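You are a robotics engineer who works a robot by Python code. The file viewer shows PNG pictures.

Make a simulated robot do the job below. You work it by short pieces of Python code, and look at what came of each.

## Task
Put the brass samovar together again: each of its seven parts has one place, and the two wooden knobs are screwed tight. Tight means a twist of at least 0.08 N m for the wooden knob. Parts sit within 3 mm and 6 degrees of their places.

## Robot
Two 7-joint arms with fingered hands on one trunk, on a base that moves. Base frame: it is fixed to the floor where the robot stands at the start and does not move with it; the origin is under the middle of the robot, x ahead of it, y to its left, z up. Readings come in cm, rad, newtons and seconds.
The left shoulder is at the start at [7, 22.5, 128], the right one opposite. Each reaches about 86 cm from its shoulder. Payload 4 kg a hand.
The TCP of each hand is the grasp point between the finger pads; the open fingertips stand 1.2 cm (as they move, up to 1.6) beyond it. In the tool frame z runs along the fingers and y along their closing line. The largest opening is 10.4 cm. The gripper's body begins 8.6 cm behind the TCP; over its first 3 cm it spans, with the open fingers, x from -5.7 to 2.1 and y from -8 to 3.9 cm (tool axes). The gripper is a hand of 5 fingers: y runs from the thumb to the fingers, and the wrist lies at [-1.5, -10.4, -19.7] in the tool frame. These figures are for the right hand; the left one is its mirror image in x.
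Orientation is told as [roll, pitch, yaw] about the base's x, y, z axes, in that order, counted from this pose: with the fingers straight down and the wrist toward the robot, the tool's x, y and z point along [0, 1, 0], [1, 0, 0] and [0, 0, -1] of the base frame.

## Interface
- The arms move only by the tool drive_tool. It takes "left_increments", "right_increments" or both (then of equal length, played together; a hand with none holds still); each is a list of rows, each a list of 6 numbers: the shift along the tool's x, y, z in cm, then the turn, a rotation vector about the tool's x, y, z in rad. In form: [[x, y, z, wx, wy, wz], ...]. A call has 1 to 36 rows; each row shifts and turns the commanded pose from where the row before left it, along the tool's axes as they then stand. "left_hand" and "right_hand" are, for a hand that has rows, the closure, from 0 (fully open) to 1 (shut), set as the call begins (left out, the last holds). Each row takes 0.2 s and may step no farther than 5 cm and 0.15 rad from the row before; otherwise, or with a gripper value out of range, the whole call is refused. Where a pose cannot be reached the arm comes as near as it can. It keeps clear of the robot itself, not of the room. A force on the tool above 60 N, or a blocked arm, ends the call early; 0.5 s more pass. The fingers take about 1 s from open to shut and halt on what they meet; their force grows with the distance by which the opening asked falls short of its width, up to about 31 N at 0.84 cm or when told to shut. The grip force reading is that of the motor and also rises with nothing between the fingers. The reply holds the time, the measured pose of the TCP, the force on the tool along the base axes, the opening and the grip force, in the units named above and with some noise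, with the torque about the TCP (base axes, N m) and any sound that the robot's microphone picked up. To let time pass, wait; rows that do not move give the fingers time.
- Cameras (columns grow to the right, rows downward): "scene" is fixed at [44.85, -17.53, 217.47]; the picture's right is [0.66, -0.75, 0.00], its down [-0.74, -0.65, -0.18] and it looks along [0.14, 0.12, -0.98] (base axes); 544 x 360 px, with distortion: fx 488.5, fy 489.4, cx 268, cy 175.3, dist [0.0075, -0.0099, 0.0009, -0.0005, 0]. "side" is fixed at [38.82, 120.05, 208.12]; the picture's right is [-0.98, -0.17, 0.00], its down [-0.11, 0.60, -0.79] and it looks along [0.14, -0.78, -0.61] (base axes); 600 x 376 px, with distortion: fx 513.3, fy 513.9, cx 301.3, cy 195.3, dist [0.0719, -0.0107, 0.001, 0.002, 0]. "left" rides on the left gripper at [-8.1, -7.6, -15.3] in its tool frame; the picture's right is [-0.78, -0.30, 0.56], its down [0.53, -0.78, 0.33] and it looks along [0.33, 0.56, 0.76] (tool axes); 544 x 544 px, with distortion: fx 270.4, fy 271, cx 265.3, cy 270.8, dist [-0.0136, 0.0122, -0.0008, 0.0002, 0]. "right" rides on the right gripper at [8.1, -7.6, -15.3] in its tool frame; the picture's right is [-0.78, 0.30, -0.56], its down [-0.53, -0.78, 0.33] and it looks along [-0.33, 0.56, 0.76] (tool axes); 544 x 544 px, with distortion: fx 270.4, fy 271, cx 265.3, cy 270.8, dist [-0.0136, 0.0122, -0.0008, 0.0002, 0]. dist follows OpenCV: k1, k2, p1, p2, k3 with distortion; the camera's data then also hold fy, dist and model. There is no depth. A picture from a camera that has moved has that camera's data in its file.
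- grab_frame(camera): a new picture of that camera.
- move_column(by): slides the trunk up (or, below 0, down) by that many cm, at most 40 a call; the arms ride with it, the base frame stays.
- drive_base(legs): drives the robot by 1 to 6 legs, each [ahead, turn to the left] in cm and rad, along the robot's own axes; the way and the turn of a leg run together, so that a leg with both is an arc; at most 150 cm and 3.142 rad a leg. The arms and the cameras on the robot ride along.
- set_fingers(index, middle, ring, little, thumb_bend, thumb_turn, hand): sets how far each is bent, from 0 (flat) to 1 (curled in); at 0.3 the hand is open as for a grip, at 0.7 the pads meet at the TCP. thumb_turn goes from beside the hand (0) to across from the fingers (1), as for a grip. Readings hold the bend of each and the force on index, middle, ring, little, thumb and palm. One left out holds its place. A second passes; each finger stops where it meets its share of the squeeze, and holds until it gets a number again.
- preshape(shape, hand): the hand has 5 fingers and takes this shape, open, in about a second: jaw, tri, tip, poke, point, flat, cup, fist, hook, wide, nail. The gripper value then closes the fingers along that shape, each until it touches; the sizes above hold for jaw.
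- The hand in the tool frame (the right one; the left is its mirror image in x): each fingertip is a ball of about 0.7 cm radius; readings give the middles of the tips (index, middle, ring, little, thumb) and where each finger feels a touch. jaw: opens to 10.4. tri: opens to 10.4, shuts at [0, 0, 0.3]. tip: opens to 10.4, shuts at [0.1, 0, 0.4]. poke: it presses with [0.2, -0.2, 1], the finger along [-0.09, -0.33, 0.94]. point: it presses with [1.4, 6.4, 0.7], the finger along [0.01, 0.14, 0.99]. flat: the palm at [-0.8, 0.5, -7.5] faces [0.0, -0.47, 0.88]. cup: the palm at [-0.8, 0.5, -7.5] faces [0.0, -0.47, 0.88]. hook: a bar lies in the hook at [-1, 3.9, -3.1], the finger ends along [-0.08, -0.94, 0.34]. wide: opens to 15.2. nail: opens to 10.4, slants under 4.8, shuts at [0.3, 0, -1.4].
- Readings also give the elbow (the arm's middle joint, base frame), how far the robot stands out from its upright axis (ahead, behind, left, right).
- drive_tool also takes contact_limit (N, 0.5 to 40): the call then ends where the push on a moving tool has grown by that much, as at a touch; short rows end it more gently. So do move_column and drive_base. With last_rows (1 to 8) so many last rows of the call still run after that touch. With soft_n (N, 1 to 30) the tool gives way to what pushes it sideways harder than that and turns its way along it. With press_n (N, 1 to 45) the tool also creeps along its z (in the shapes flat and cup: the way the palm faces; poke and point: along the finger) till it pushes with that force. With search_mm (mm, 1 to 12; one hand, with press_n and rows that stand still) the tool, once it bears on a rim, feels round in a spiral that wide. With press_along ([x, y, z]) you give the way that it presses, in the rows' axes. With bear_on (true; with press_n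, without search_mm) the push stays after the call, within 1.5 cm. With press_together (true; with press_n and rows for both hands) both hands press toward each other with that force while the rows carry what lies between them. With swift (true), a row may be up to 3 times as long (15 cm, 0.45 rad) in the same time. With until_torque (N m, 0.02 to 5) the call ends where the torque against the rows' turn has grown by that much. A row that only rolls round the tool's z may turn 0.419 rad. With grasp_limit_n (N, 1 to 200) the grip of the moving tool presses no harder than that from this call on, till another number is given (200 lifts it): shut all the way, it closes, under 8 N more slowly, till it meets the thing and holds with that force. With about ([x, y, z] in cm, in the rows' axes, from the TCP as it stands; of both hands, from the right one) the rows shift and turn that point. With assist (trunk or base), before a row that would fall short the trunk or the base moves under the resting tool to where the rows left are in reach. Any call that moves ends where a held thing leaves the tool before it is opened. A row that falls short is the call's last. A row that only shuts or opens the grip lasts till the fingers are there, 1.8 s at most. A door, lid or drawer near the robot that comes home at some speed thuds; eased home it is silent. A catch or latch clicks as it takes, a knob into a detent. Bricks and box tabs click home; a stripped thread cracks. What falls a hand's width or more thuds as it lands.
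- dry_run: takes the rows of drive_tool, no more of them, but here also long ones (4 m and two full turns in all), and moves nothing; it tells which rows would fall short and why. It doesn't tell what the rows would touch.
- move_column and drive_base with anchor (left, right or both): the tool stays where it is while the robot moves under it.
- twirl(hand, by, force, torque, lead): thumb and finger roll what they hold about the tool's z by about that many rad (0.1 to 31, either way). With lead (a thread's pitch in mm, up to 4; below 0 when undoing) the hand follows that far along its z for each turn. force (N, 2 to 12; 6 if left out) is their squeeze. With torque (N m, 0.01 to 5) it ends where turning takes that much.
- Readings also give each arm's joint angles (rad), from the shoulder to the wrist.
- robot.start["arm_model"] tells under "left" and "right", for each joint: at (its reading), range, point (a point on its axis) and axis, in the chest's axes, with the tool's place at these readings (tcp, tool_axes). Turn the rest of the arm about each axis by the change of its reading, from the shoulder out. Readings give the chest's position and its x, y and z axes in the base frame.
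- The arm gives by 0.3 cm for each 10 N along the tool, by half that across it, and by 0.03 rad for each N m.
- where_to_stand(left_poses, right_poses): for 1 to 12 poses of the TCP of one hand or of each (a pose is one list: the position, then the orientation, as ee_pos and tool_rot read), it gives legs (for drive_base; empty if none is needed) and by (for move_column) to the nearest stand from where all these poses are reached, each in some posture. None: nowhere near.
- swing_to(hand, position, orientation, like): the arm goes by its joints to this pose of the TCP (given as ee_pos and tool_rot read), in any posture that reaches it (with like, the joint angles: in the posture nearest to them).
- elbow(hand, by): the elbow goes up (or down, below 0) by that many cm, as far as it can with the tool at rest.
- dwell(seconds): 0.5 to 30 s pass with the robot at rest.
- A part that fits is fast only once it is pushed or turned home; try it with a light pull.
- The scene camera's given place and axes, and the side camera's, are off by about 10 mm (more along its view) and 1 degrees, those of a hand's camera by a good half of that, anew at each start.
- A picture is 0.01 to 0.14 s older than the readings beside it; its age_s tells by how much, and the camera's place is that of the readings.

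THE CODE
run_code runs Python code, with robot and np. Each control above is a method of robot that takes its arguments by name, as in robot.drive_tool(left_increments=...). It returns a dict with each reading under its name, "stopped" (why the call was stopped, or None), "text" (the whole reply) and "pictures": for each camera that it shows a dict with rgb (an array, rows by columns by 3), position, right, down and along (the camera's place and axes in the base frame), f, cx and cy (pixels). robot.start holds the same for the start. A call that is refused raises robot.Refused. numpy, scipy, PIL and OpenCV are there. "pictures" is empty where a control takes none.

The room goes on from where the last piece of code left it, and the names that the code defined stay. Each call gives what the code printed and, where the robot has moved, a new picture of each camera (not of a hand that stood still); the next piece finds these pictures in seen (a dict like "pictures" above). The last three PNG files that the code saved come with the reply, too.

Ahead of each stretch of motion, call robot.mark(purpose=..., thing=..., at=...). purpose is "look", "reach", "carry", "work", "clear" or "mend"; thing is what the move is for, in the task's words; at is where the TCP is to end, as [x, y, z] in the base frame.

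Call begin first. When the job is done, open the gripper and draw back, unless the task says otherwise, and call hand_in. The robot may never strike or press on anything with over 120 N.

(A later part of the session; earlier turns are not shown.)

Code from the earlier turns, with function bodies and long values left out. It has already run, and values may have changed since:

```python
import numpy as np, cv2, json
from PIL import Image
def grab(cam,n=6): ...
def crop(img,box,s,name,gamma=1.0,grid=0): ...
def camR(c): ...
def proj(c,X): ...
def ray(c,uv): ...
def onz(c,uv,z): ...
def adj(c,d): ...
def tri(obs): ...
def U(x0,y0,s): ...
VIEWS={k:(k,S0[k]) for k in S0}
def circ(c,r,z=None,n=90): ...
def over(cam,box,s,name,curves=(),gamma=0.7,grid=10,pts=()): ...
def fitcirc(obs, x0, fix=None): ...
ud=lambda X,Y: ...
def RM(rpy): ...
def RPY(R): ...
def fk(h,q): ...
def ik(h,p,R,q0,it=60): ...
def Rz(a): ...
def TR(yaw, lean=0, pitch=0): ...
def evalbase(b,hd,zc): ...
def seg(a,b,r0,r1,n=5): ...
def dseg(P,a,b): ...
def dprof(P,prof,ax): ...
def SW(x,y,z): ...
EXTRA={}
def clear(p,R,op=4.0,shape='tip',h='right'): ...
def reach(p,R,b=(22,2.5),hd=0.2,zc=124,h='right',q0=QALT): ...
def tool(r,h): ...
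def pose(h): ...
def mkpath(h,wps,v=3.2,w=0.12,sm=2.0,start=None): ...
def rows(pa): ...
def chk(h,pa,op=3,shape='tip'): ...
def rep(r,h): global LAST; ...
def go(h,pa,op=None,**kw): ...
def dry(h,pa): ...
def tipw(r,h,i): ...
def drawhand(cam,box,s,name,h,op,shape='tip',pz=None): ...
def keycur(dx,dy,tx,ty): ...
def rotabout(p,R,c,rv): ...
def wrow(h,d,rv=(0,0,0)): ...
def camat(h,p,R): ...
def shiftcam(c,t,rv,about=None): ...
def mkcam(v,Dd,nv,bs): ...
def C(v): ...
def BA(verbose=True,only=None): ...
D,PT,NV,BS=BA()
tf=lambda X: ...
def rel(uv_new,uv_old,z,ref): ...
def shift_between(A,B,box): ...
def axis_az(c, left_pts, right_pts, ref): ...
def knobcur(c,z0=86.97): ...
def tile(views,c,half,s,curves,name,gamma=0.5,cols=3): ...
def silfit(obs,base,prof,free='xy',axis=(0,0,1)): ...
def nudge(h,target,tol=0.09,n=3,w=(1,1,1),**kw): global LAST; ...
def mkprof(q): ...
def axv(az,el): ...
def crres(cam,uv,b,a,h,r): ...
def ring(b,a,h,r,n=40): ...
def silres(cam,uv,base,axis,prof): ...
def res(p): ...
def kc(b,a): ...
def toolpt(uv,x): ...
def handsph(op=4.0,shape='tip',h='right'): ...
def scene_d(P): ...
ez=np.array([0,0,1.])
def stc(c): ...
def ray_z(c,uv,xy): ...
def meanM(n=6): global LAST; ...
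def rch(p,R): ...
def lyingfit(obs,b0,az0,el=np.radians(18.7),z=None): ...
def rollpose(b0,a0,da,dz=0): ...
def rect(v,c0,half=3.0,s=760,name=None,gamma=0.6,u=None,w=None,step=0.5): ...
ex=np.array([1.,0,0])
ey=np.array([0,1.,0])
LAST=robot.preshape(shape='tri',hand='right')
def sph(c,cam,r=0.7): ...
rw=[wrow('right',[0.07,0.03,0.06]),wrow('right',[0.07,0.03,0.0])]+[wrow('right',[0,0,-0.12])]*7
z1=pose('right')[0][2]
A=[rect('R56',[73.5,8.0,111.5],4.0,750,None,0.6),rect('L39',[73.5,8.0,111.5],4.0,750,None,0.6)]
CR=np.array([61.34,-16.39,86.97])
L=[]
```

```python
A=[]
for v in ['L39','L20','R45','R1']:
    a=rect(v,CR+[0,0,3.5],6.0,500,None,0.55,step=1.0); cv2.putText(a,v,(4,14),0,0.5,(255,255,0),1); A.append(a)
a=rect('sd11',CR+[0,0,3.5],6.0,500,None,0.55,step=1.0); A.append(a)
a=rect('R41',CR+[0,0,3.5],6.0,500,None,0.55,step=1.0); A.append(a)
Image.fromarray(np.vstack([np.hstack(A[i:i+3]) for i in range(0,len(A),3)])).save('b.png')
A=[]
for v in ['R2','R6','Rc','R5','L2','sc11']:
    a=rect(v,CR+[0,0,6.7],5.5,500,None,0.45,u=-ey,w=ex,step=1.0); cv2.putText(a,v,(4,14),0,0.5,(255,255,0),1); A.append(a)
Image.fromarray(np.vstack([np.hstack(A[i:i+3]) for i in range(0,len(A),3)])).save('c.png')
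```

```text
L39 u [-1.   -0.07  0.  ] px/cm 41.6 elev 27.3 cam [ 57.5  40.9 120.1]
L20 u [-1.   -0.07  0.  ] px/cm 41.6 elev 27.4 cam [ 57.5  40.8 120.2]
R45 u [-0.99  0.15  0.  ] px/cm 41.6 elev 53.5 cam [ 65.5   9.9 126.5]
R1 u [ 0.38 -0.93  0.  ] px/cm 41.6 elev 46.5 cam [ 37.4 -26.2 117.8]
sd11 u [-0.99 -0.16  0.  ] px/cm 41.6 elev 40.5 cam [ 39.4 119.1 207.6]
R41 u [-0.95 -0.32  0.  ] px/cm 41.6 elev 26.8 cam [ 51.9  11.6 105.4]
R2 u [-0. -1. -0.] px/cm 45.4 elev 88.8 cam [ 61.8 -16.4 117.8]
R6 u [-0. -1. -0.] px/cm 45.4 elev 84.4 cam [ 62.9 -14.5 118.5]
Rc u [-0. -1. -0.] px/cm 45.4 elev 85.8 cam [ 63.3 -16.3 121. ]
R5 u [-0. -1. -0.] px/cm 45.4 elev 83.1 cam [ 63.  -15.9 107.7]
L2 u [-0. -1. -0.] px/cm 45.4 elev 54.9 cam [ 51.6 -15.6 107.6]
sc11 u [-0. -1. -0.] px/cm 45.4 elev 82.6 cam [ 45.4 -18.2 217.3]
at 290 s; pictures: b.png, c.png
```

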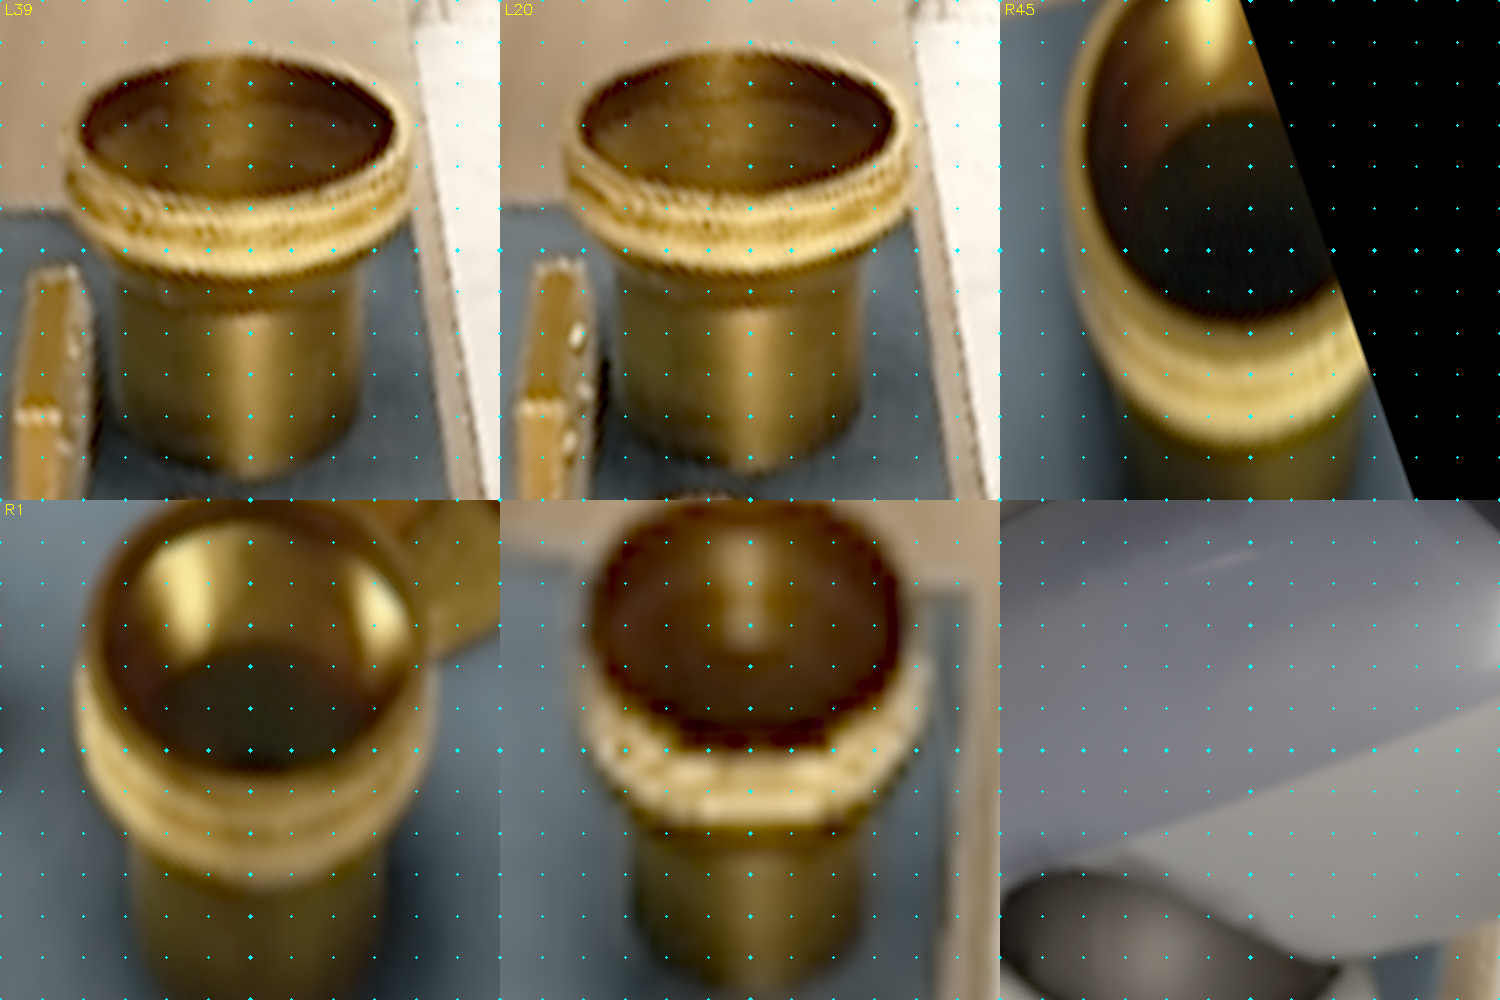

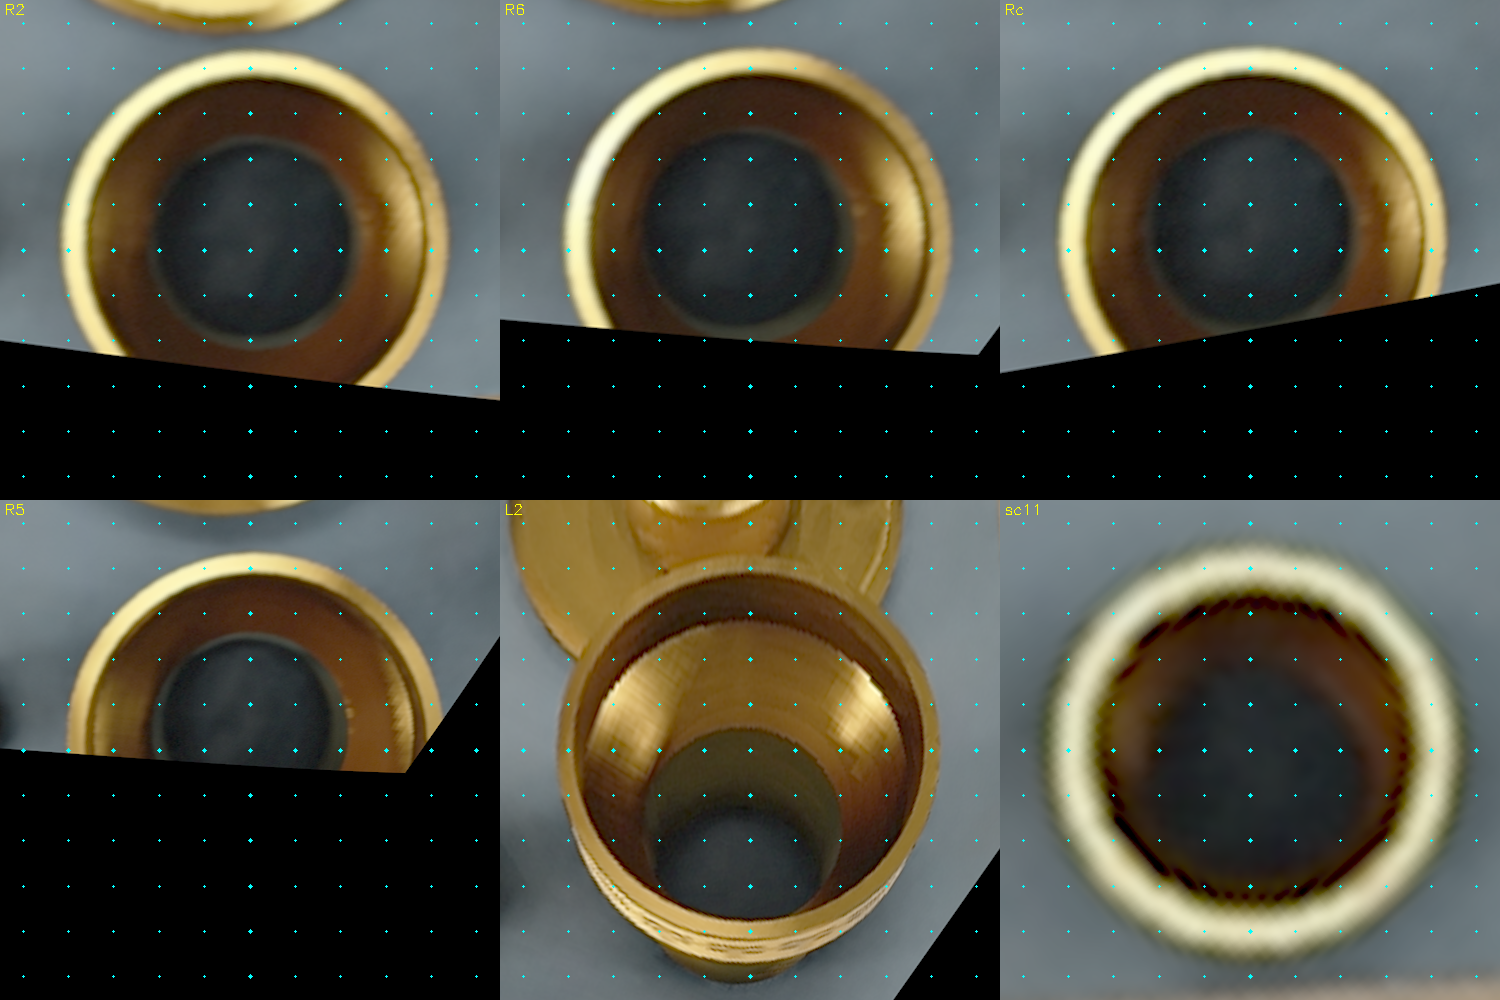

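```python
CR=np.array([61.45,-16.45,86.97])
EXTRA['cap']=lambda P: np.minimum(np.maximum(np.hypot(P[:,0]-73.6,P[:,1]-8.1)-0.7,P[:,2]-113.4),np.maximum(np.hypot(P[:,0]-73.6,P[:,1]-8.1)-2.1,P[:,2]-111.3))
for yaw in (60,72,85):
    R=TR(yaw); t=CR+[0,0,5.95]-R@np.array([0,0,0.37]); print(yaw,rch(t,R),clear(t,R,10.4,'tri'))
Rr=TR(78); tr=CR+[0,0,5.95]-Rr@np.array([0,0,0.37])
p0,R0_=pose('right')
pa=mkpath('right',[(p0+[0,0,3.6],None,1.3),(np.array([69.0,-3.0,115.5]),TR(74)),(np.array([62.5,-14.0,107.0]),Rr),(tr+[0,0,7.0],Rr),(tr+[0,0,3.0],Rr,1.8)],v=3.2,w=0.12,sm=2.0); pa=[pa[0],pa[0]]+pa
chk('right',pa[5:],10.4,'tri'); dry('right',pa)
```

```text
60 ([0.73, 1.48, -1.28, 2.25, 1.15, -0.55, -0.01], 0.0, 0.26, [42.0, -50.0, 125.0]) {'body': 12.4, 'handle': 10.4, 'tap': 15.8, 'wall': 30.1, 'clock': 30.1, 'door': 19.4, 'table': 5.2, 'crown': 0.8, 'key': 16.1, 'knobB': 20.4, 'stand': 3.8, 'knobA': 17.5, 'vent': 14.3, 'cap': 17.8}
72 ([0.76, 1.46, -1.28, 2.18, 1.48, -0.61, -0.46], 0.0, 0.33, [42.0, -50.0, 125.0]) {'body': 12.2, 'handle': 10.5, 'tap': 15.4, 'wall': 30.2, 'clock': 28.2, 'door': 17.8, 'table': 5.2, 'crown': 0.8, 'key': 15.4, 'knobB': 20.5, 'stand': 3.3, 'knobA': 17.0, 'vent': 14.3, 'cap': 17.6}
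85 ([0.77, 1.41, -1.24, 2.11, 1.71, -0.73, -0.83], 0.0, 0.41, [43.0, -49.0, 124.0]) {'body': 12.5, 'handle': 11.0, 'tap': 14.8, 'wall': 30.5, 'clock': 26.0, 'door': 16.7, 'table': 5.2, 'crown': 0.8, 'key': 14.8, 'knobB': 21.1, 'stand': 3.2, 'knobA': 16.9, 'vent': 14.8, 'cap': 17.9}
15 rows; clearance {'body': 3.9, 'handle': 5.8, 'tap': 15.1, 'wall': 15.7, 'clock': 7.9, 'door': 17.2, 'table': 8.2, 'crown': 2.2, 'key': 11.7, 'knobB': 3.9, 'stand': 6.0, 'knobA': 3.6, 'vent': 3.4, 'cap': 1.4}
every row is in reach
right fingertips at the last pose, as now bent (base frame): [[60.8, -15.5, 95.4], [62.6, -16.2, 95.5], [63.9, -17.6, 102.4], [65.1, -17.9, 102.9], [61.3, -18.0, 95.6]]
at 290 s; pictures: scene, side
```

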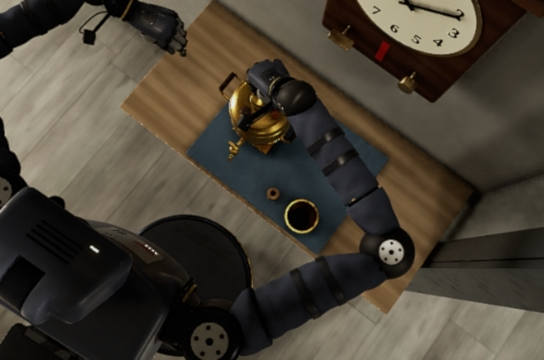

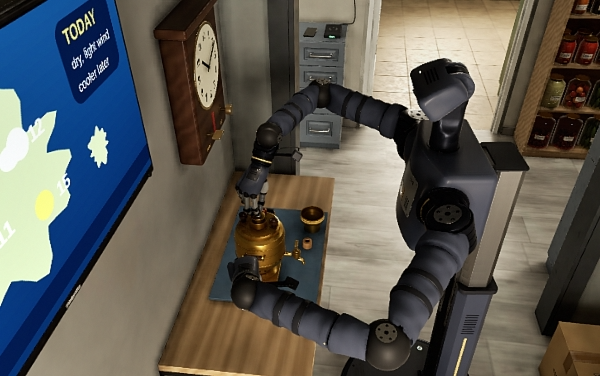

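```python
robot.mark(purpose="reach",thing="crown",at=tr.round(1).tolist())
rw=rows(pa); rw[0]=wrow('right',[0,0,0.4])
r=go('right',rw,op=10.4); print(tr)
VIEWS['R57']=('right',grab('right',8)); VIEWS['L40']=('left',grab('left',8)); NV['L40']=NV['L7']
T=[tipw(LAST,'right',i) for i in (0,1,4)]; print(np.round(T,2))
A=[rect('R57',CR+[0,0,6.55],7.0,750,None,0.5,u=-ey,w=ex,step=1.0),rect('L40',[73.5,8.0,111.0],5.0,750,None,0.6)]
Image.fromarray(np.hstack(A)).save('b.png')
rect('L40',CR+[0,0,6.0],8.0,800,'c.png',0.55,step=1.0);
```

```text
t 294.8 stopped None
right pos [61.59, -16.8, 96.21] rot [ 0.2  0.7 78.2] F [-0.4, 0.4, -0.6] M [-0.06, 0.01, 0.02] open 9.79 grip 0.1 ff [0.0, 0.0, 0.0, 0.0, 0.0, 0.0]
   q [1.274, 1.471, -1.721, 2.18, 1.669, -0.674, -0.641] elbow [42.79, -49.41, 127.23] tips [[0.93, 5.83, 0.29], [-0.81, 5.92, 0.37], [-2.41, -0.67, -5.57], [-3.55, -0.83, -6.25], [-0.04, -6.01, 0.15]]
   right joints allow a turn about the tool's z of [1.222, -3.142]
[ 61.45 -16.45  93.29]
[[ 61.87 -10.91  95.85]
 [ 63.59 -11.17  95.77]
 [ 60.4  -22.69  96.13]]
R57 u [-0. -1. -0.] px/cm 53.5 elev 59.2 cam [ 52.6 -22.2 111.3]
L40 u [-0.9  -0.44  0.  ] px/cm 74.9 elev 14.0 cam [ 57.5  40.8 120.1]
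L40 u [-1.   -0.07  0.  ] px/cm 49.9 elev 25.3 cam [ 57.5  40.8 120.1]
at 300 s; pictures: scene, right, side, b.png, c.png
```

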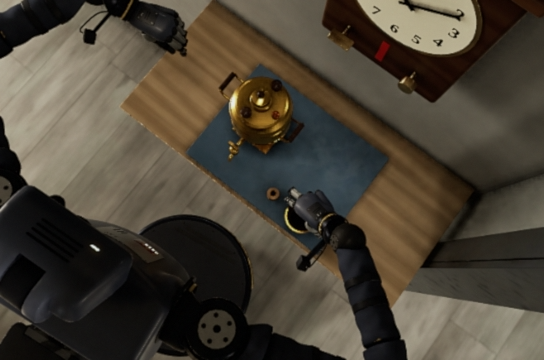

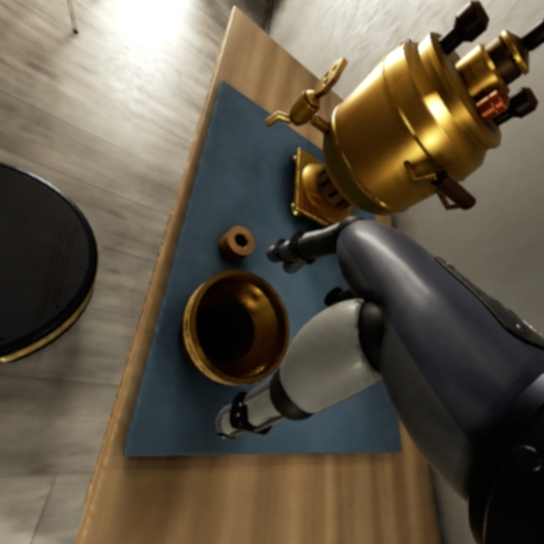

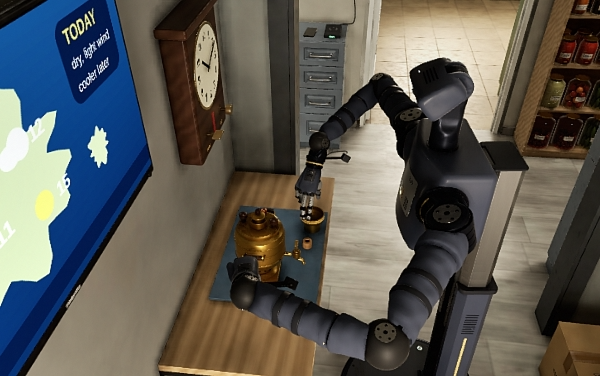

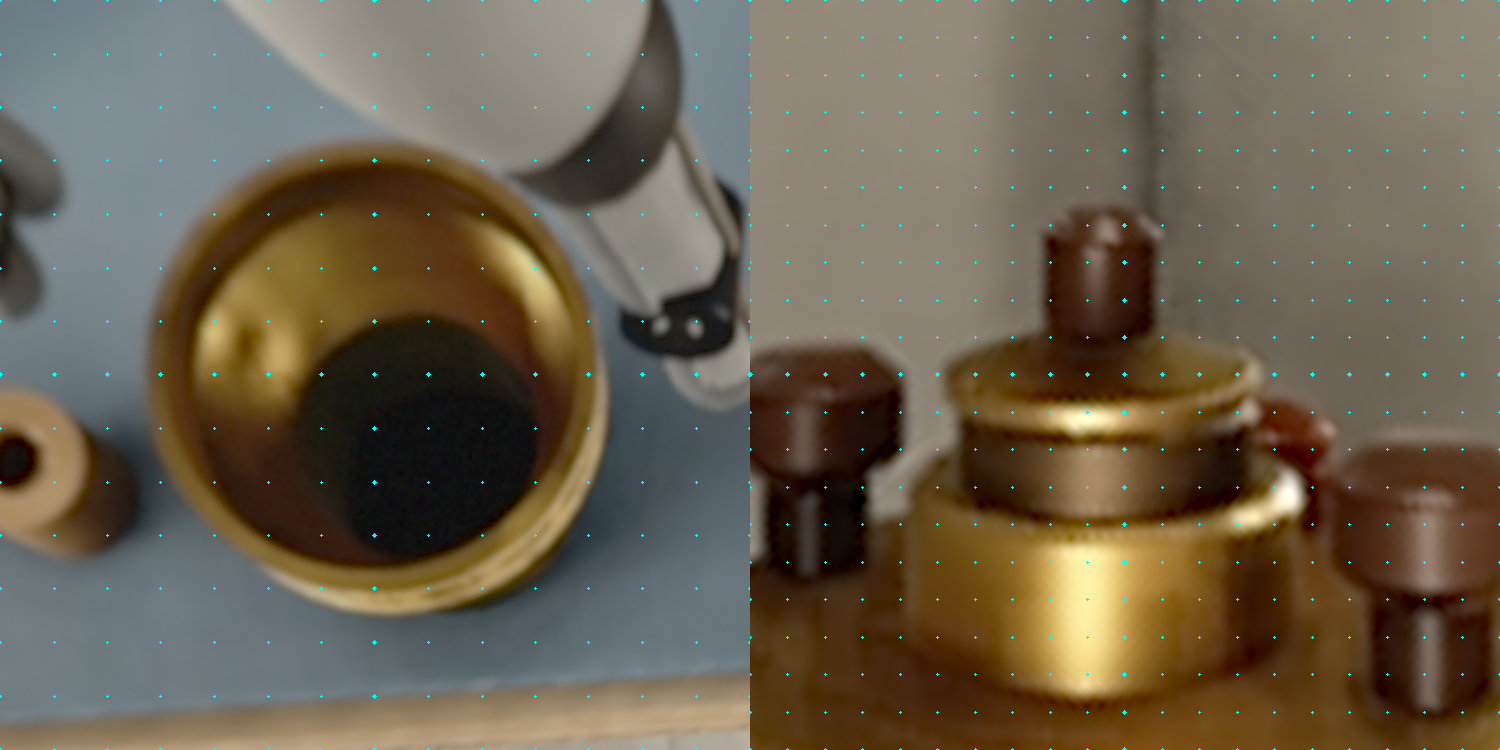

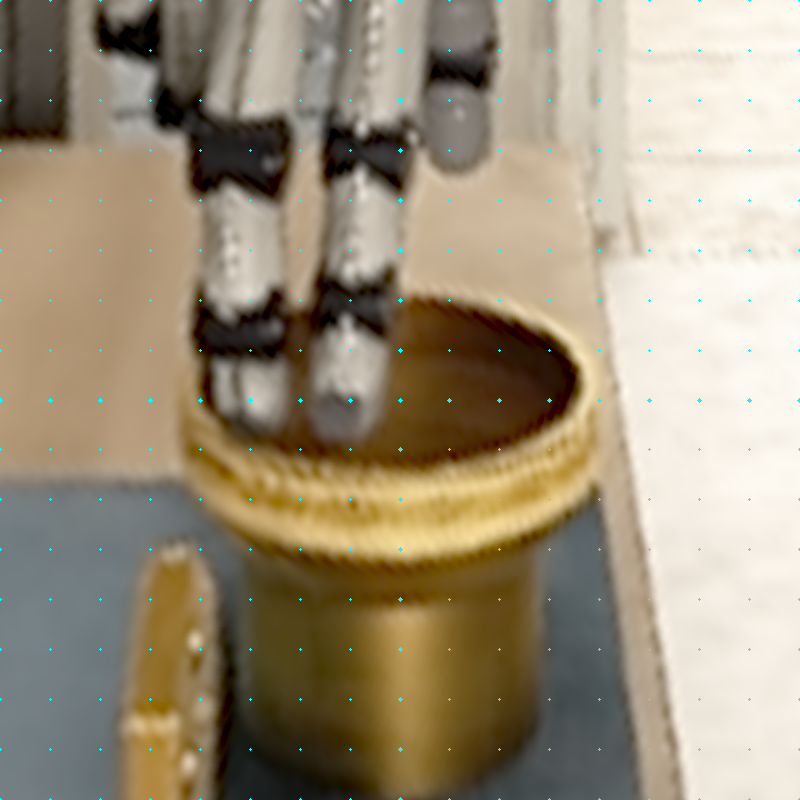

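```python
tr=np.array([61.53,-16.40,93.12])
pa=mkpath('right',[(tr,TR(78))],v=1.0,w=0.1,sm=1.0)
r=go('right',pa,op=9.4,contact_limit=4)
VIEWS['R58']=('right',grab('right',8)); VIEWS['L41']=('left',grab('left',8)); NV['L41']=NV['L7']
T=[tipw(LAST,'right',i) for i in (0,1,4)]; print(np.round(T,2))
A=[rect('R58',CR+[0,0,6.55],7.0,750,None,0.5,u=-ey,w=ex,step=1.0),rect('L41',CR+[0,0,6.0],7.0,750,None,0.55,step=1.0)]
Image.fromarray(np.hstack(A)).save('b.png')
rect('R57',[73.55,8.0,108.5],8.0,900,'c.png',0.6,step=1.0);
```

```text
t 303.8 stopped None
right pos [61.61, -16.27, 93.11] rot [ 0.1 -0.4 78.2] F [-0.2, 0.1, -0.1] M [-0.01, 0.0, -0.02] open 9.42 grip 0.0 ff [0.0, 0.1, 0.0, 0.0, 0.0, 0.1]
   q [1.206, 1.428, -1.752, 2.135, 1.641, -0.574, -0.67] elbow [44.06, -49.1, 126.43] tips [[0.86, 5.45, 0.42], [-0.72, 5.42, 0.36], [-2.41, -0.67, -5.57], [-3.71, -0.94, -6.2], [-0.07, -5.56, 0.36]]
   right joints allow a turn about the tool's z of [0.175, -3.491]
[[ 61.88 -10.76  92.73]
 [ 63.42 -11.11  92.79]
 [ 60.54 -21.72  92.71]]
R58 u [-0. -1. -0.] px/cm 53.5 elev 54.1 cam [ 52.6 -21.9 107.9]
L41 u [-1.   -0.07  0.  ] px/cm 53.5 elev 25.3 cam [ 57.5  40.8 120.1]
R57 u [ 0.82 -0.57  0.  ] px/cm 56.2 elev 4.3 cam [ 52.6 -22.2 111.3]
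at 304 s; pictures: scene, right, side, b.png, c.png
```

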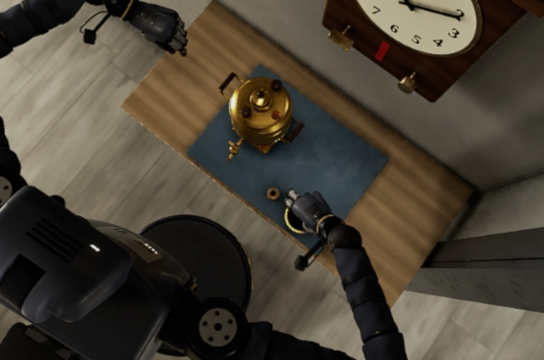

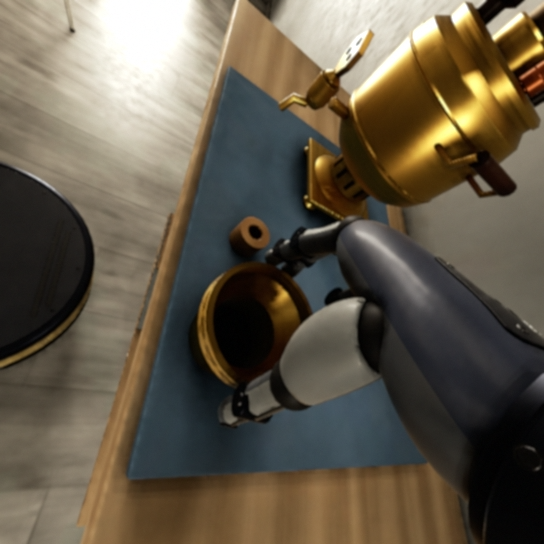

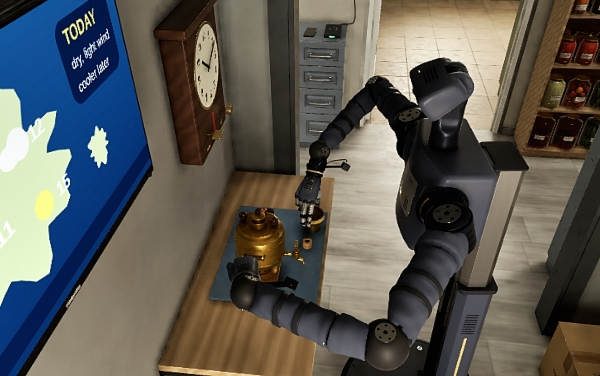

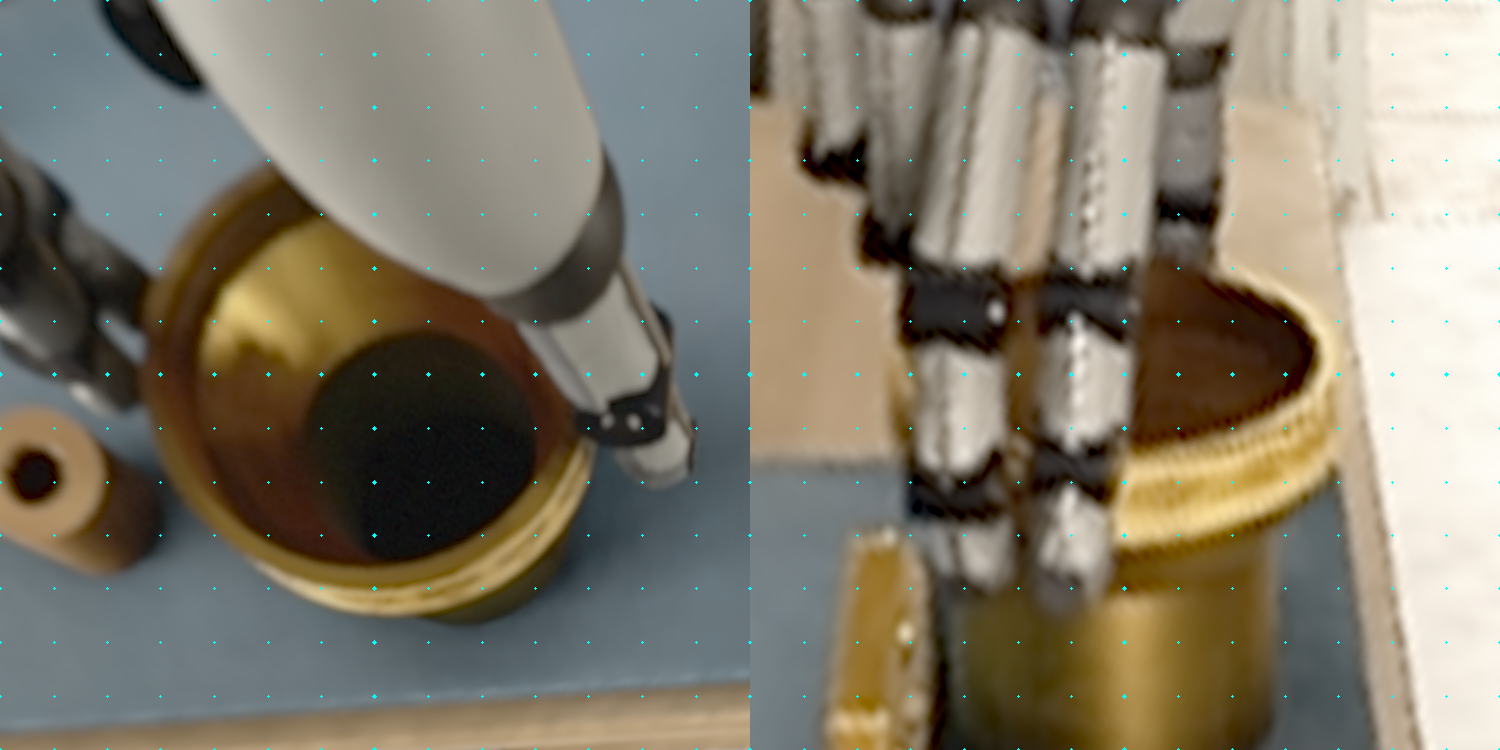

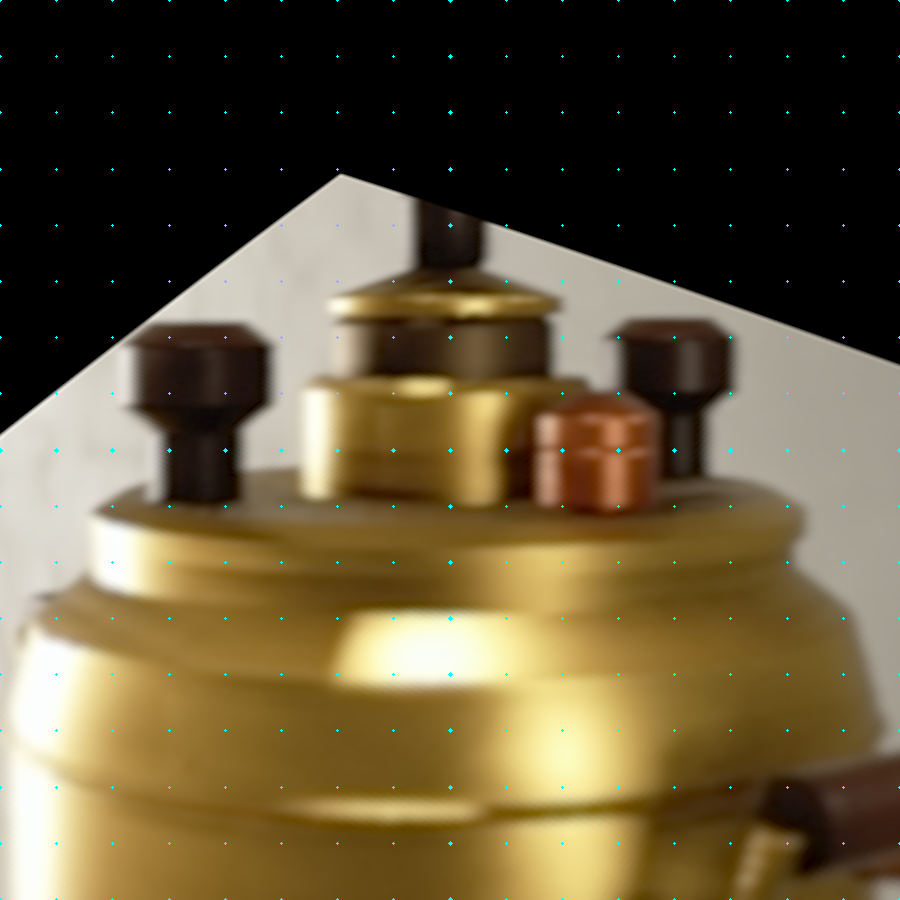

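```python
r=go('right',[[0]*6]*3,op=0,grasp_limit_n=6)
if r['right_opening']>7.6 and min(r['right_finger forces'][0]+r['right_finger forces'][1],r['right_finger forces'][4])>1.5:
    r=go('right',[[0]*6]*3,op=0,grasp_limit_n=18)
VIEWS['R59']=('right',grab('right',8)); VIEWS['L42']=('left',grab('left',8)); NV['L42']=NV['L7']
T=[tipw(LAST,'right',i) for i in (0,1,4)]; print(np.round(T,2))
A=[rect('R59',CR+[0,0,6.55],7.0,750,None,0.5,u=-ey,w=ex,step=1.0),rect('L42',CR+[0,0,4.0],7.0,750,None,0.55,step=1.0)]
Image.fromarray(np.hstack(A)).save('b.png')
```

```text
t 305.7 stopped None
right pos [61.61, -16.29, 93.12] rot [ 0.1 -0.4 78.2] F [-0.2, 1.0, 0.1] M [-0.02, 0.03, -0.02] open 7.88 grip 6.5 ff [3.2, 2.1, 0.0, 0.1, 5.9, 0.0]
   q [1.206, 1.428, -1.752, 2.135, 1.641, -0.572, -0.67] elbow [43.78, -49.09, 126.18] tips [[0.87, 4.53, 0.45], [-0.88, 4.43, 0.35], [-2.5, -0.67, -6.18], [-3.56, -0.75, -6.74], [-0.02, -4.86, 0.27]]
   left_mean force [0.09, -0.09, -0.05]
   right_mean force [-0.08, 0.1, -0.05]
   right_touch [[0.66, 3.98, 0.41], [-0.74, 3.88, 0.42], None, None, [-0.09, -4.24, 0.11]]
   right joints allow a turn about the tool's z of [0.175, -3.491]
t 306.6 stopped None
right pos [61.61, -16.3, 93.11] rot [ 0.1 -0.4 78.2] F [-0.3, -0.9, 0.5] M [-0.02, -0.01, 0.06] open 7.72 grip 18.5 ff [9.5, 7.6, 0.1, 0.0, 17.8, 0.0]
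   q [1.206, 1.428, -1.752, 2.135, 1.641, -0.574, -0.67] elbow [43.74, -49.2, 126.41] tips [[0.9, 4.37, 0.43], [-0.88, 4.43, 0.35], [-2.48, -0.56, -6.5], [-3.66, -0.44, -7.02], [-0.06, -4.71, 0.28]]
   left_mean force [-0.05, 0.01, -0.14]
   right_mean force [-0.09, -0.44, -0.13]
   right_touch [[0.78, 3.98, 0.32], [-0.9, 3.95, 0.41], None, None, [0.03, -4.3, 0.14]]
   right joints allow a turn about the tool's z of [0.175, -3.491]
[[ 61.62 -11.84  92.71]
 [ 63.38 -12.14  92.79]
 [ 60.71 -20.92  92.8 ]]
R59 u [-0. -1. -0.] px/cm 53.5 elev 54.1 cam [ 52.6 -21.9 107.9]
L42 u [-1.   -0.07  0.  ] px/cm 53.5 elev 26.9 cam [ 57.5  40.8 120.1]
at 307 s; pictures: scene, right, side, b.png
```

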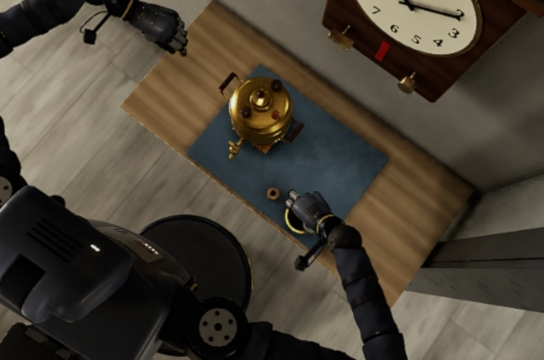

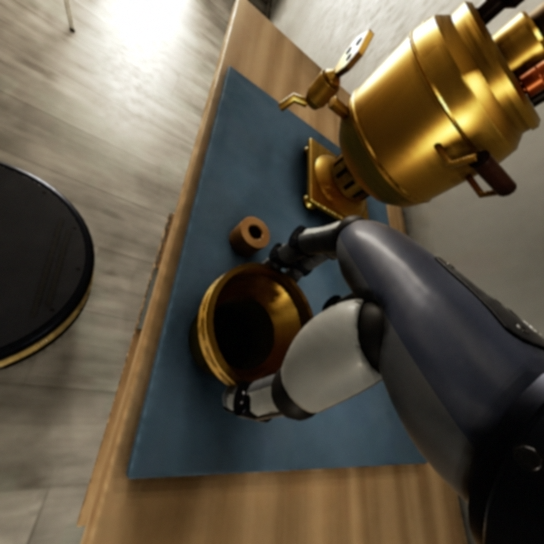

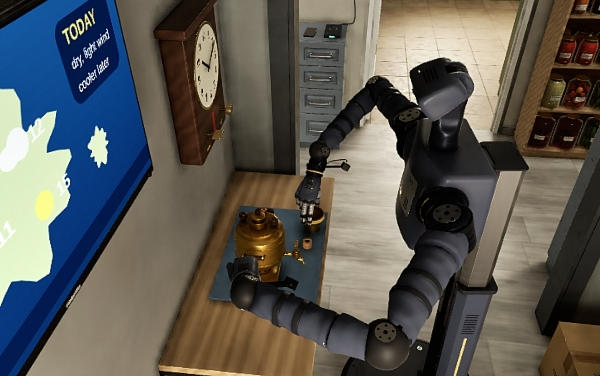

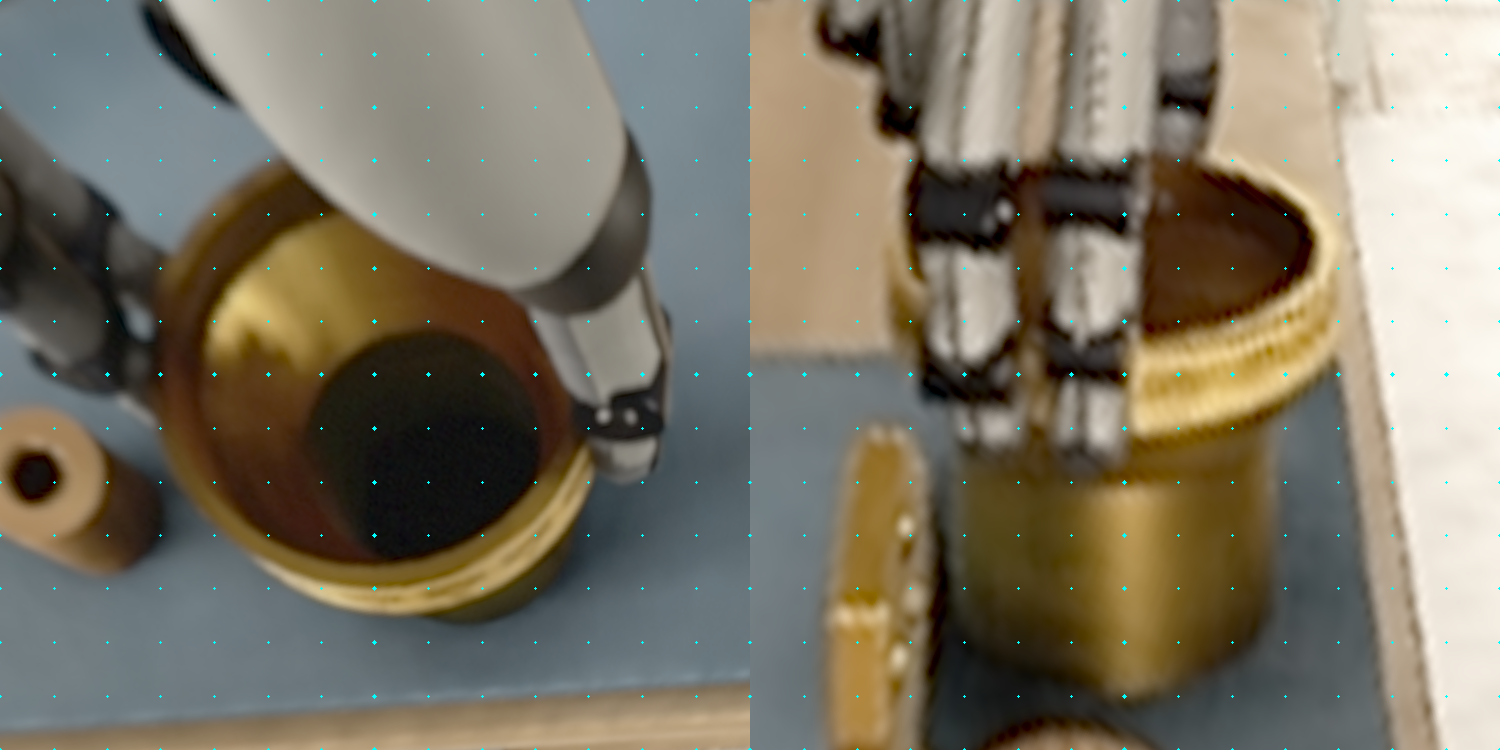

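```python
stR=LAST; RIN=np.array([0,-0.14,6.1]); EXTRA.pop('crown',None)
p0,R0_=pose('right'); Rp=TR(75); CH=np.array([73.58,8.06,107.85])
hv=np.array([CH[0],CH[1],114.2])-Rp@RIN
def crownclr(p,R):
    b=p+R@RIN; P=np.vstack([ring(b,ez,0,2.95),ring(b,ez,0,1.5),ring(b,ez,3,2.95),ring(b,ez,5.2,4.25),ring(b,ez,6.5,4.25)])
    return min(float(np.min(v)) for k,v in scene_d(P).items() if k in('body','handle','knobA','knobB','vent','cap','key','tap','stand'))
p1=p0+[0,0,2.5]
pa1=mkpath('right',[(p1,None,0.7)],v=1,sm=1.5)
pa2=mkpath('right',[(np.array([62.5,-15.0,108.0]),TR(77)),(np.array([66.5,-7.0,119.0]),TR(76)),(np.array([71.0,2.5,121.0]),Rp),(hv,Rp,1.3)],v=2.0,w=0.1,sm=3,start=(p1,R0_))
chk('right',pa2,8.4,'tri'); print([round(crownclr(p,R),1) for p,R in pa2])
d=robot.dry_run(right_increments=rows(pa1)+rows(pa2))['text']; print(d)
if 'every row is in reach' in d and min(crownclr(p,R) for p,R in pa2)>0.7:
    robot.mark(purpose="carry",thing="crown",at=[73.6,8.2,114.0])
    r=go('right',pa1)
    if r['stopped'] is None and r['right_opening']>7.5 and r['right_grip_force']>14:
        r=go('right',rows(pa2)); print(hv)
    VIEWS['R60']=('right',grab('right',8)); VIEWS['L43']=('left',grab('left',8)); NV['L43']=NV['L7']
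    A=[rect('R60',[73.55,8.05,113.0],8.0,750,None,0.55,step=1.0),rect('L43',[73.55,8.05,114.5],8.0,750,None,0.6,step=1.0)]
    Image.fromarray(np.hstack(A)).save('b.png')
```

```text
27 rows; clearance {'body': 8.7, 'handle': 8.5, 'tap': 15.5, 'wall': 15.8, 'clock': 6.9, 'door': 17.1, 'table': 7.6, 'key': 14.9, 'knobB': 8.1, 'stand': 5.6, 'knobA': 7.2, 'vent': 6.9, 'cap': 5.6}
[4.9, 4.9, 5.0, 5.5, 6.6, 8.1, 9.7, 10.6, 10.3, 10.0, 9.1, 8.2, 7.7, 7.6, 7.9, 8.1, 6.7, 4.8, 4.5, 4.3, 3.3, 2.2, 1.3, 1.2, 1.0, 0.9, 0.8, 0.8]
every row is in reach
right fingertips at the last pose, as now bent (base frame): [[73.9, 12.7, 119.8], [75.6, 12.2, 119.8], [75.8, 7.1, 126.8], [77.0, 6.8, 127.3], [72.3, 3.7, 120.0]]
t 308.2 stopped None
right pos [61.46, -16.2, 95.57] rot [ 0.1 -0.4 78.2] F [-0.6, 0.5, -1.5] M [0.01, -0.04, 0.02] open 7.71 grip 18.3 ff [9.9, 7.9, 0.0, 0.0, 17.8, 0.0]
   q [1.239, 1.463, -1.712, 2.175, 1.665, -0.635, -0.651] elbow [43.01, -49.82, 126.72] tips [[0.9, 4.37, 0.43], [-0.88, 4.43, 0.35], [-2.48, -0.56, -6.5], [-3.74, -0.46, -7.18], [-0.16, -4.71, 0.25]]
   right_touch [[0.7, 3.95, 0.44], [-0.77, 3.79, 0.41], None, None, [-0.09, -4.18, 0.11]]
   right joints allow a turn about the tool's z of [2.618, -3.316]
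t 314.1 stopped None
right pos [73.7, 8.25, 120.27] rot [-0.1  0.2 74.7] F [0.3, -0.2, -1.8] M [0.02, 0.0, 0.02] open 7.71 grip 18.1 ff [9.9, 7.9, 0.0, 0.0, 17.5, 0.0]
   q [1.787, 0.63, -1.515, 1.693, 1.782, -1.087, -0.026] elbow [61.81, -30.92, 134.56] tips [[0.9, 4.37, 0.43], [-0.88, 4.43, 0.35], [-2.48, -0.56, -6.5], [-3.74, -0.46, -7.18], [-0.04, -4.73, 0.32]]
   right_touch [[0.68, 3.98, 0.31], [-0.82, 3.85, 0.39], None, None, [-0.11, -4.16, 0.17]]
   right joints allow a turn about the tool's z of [3.491, -1.92]
[ 73.61623467   8.19522962 120.3       ]
R60 u [ 0.46 -0.89  0.  ] px/cm 46.8 elev 64.6 cam [ 64.3   3.3 135. ]
L43 u [-0.9  -0.44  0.  ] px/cm 46.8 elev 8.8 cam [ 57.5  40.8 120.1]
at 314 s; pictures: scene, right, side, b.png
```

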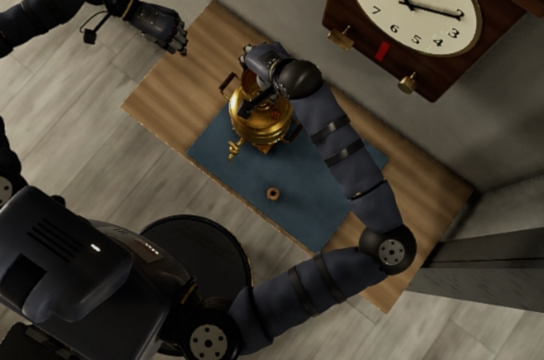

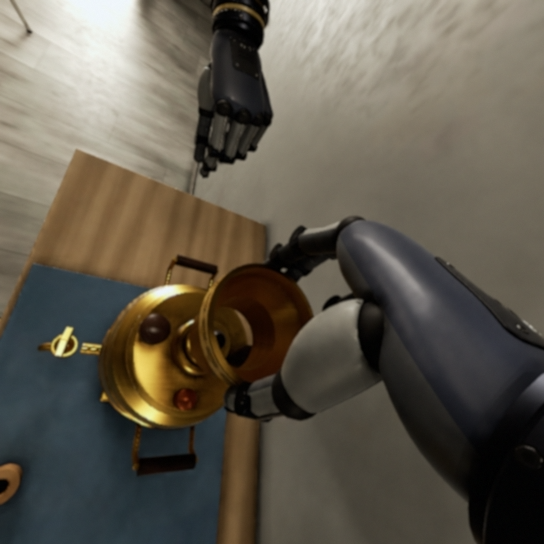

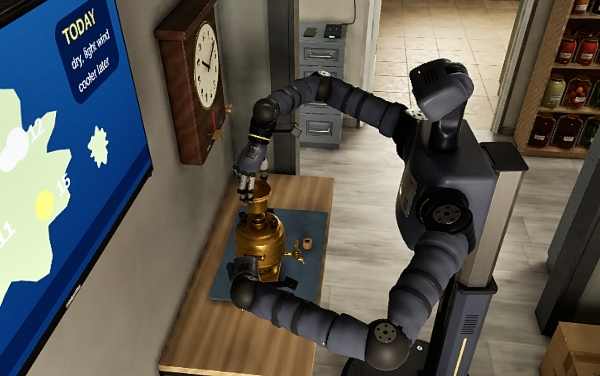

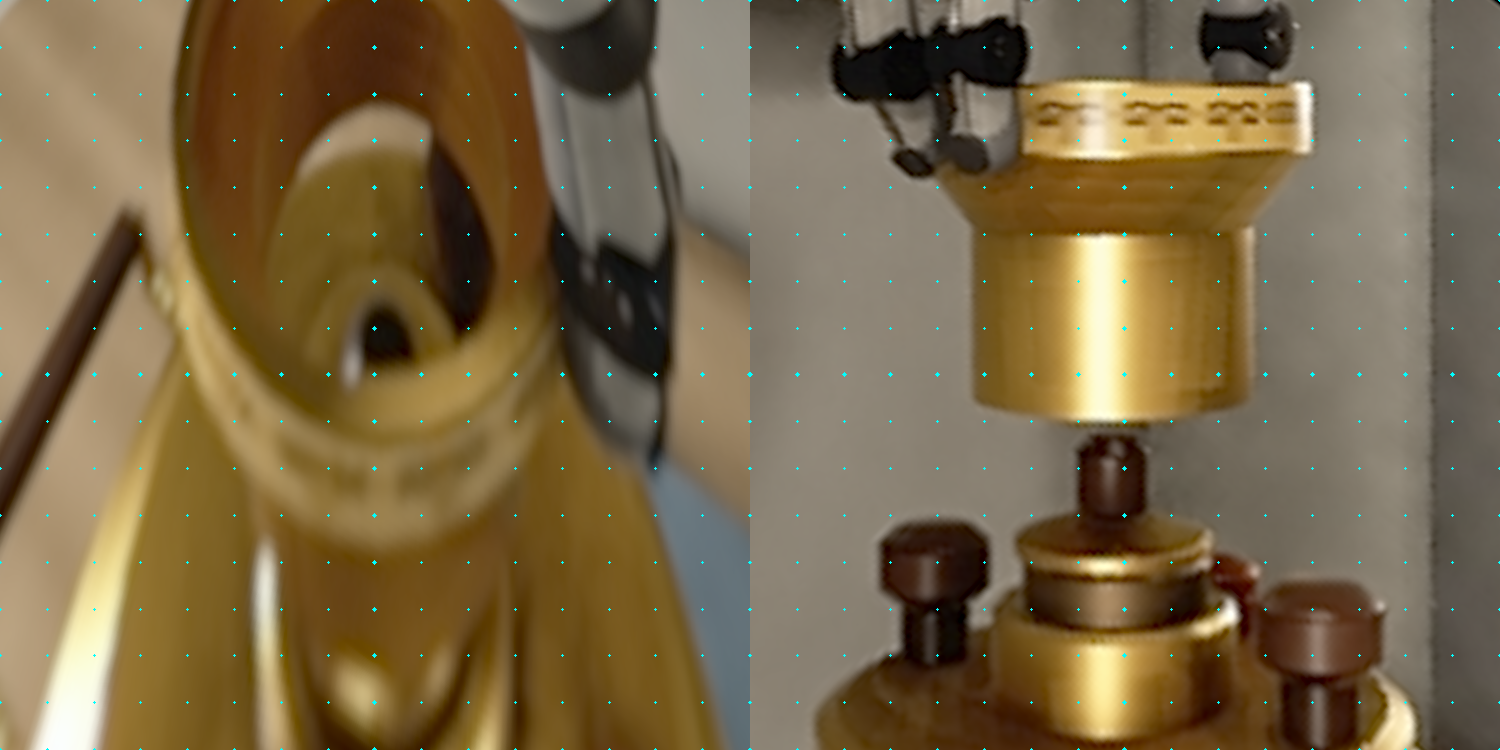

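```python
tg=np.array([73.71,8.19,116.3]); d=tg-pose('right')[0]
r=go('right',[wrow('right',d*f) for f in (0.12,0.2,0.22,0.2,0.16,0.1)],contact_limit=3)
VIEWS['R61']=('right',grab('right',8)); VIEWS['L44']=('left',grab('left',8)); NV['L44']=NV['L7']
A=[rect('R61',[73.55,8.05,109.5],5.0,750,None,0.55,step=1.0),rect('L44',[73.55,8.05,110.5],4.0,750,None,0.6,step=0.5)]
Image.fromarray(np.hstack(A)).save('b.png')
A=[rect('R61',[73.55,8.05,110.0],6.0,750,None,0.55,u=-ey,w=ex,step=1.0),rect('R61',[73.55,8.05,116.7],6.0,750,None,0.55,u=-ey,w=ex,step=1.0)]
Image.fromarray(np.hstack(A)).save('c.png')
```

```text
t 316.2 stopped None
right pos [73.67, 8.2, 116.2] rot [-0.2  0.2 74.7] F [0.7, 1.4, -1.6] M [-0.01, 0.01, 0.01] open 7.71 grip 18.0 ff [10.0, 7.8, 0.0, 0.0, 17.6, 0.1]
   q [1.738, 0.646, -1.564, 1.73, 1.728, -1.012, -0.019] elbow [61.86, -31.2, 133.1] tips [[0.9, 4.37, 0.43], [-0.88, 4.43, 0.35], [-2.48, -0.56, -6.5], [-3.74, -0.46, -7.18], [-0.04, -4.73, 0.32]]
   right_touch [[0.69, 4.04, 0.32], [-0.94, 3.95, 0.33], None, None, [0.03, -4.27, 0.26]]
   right joints allow a turn about the tool's z of [3.316, -2.618]
R61 u [ 0.46 -0.89  0.  ] px/cm 74.9 elev 64.3 cam [ 64.3   3.3 131.2]
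L44 u [-0.9  -0.44  0.  ] px/cm 93.6 elev 14.8 cam [ 57.5  40.9 120.1]
R61 u [-0. -1. -0.] px/cm 62.4 elev 63.8 cam [ 64.3   3.3 131.2]
R61 u [-0. -1. -0.] px/cm 62.4 elev 54.2 cam [ 64.3   3.3 131.2]
at 316 s; pictures: scene, right, side, b.png, c.png
```

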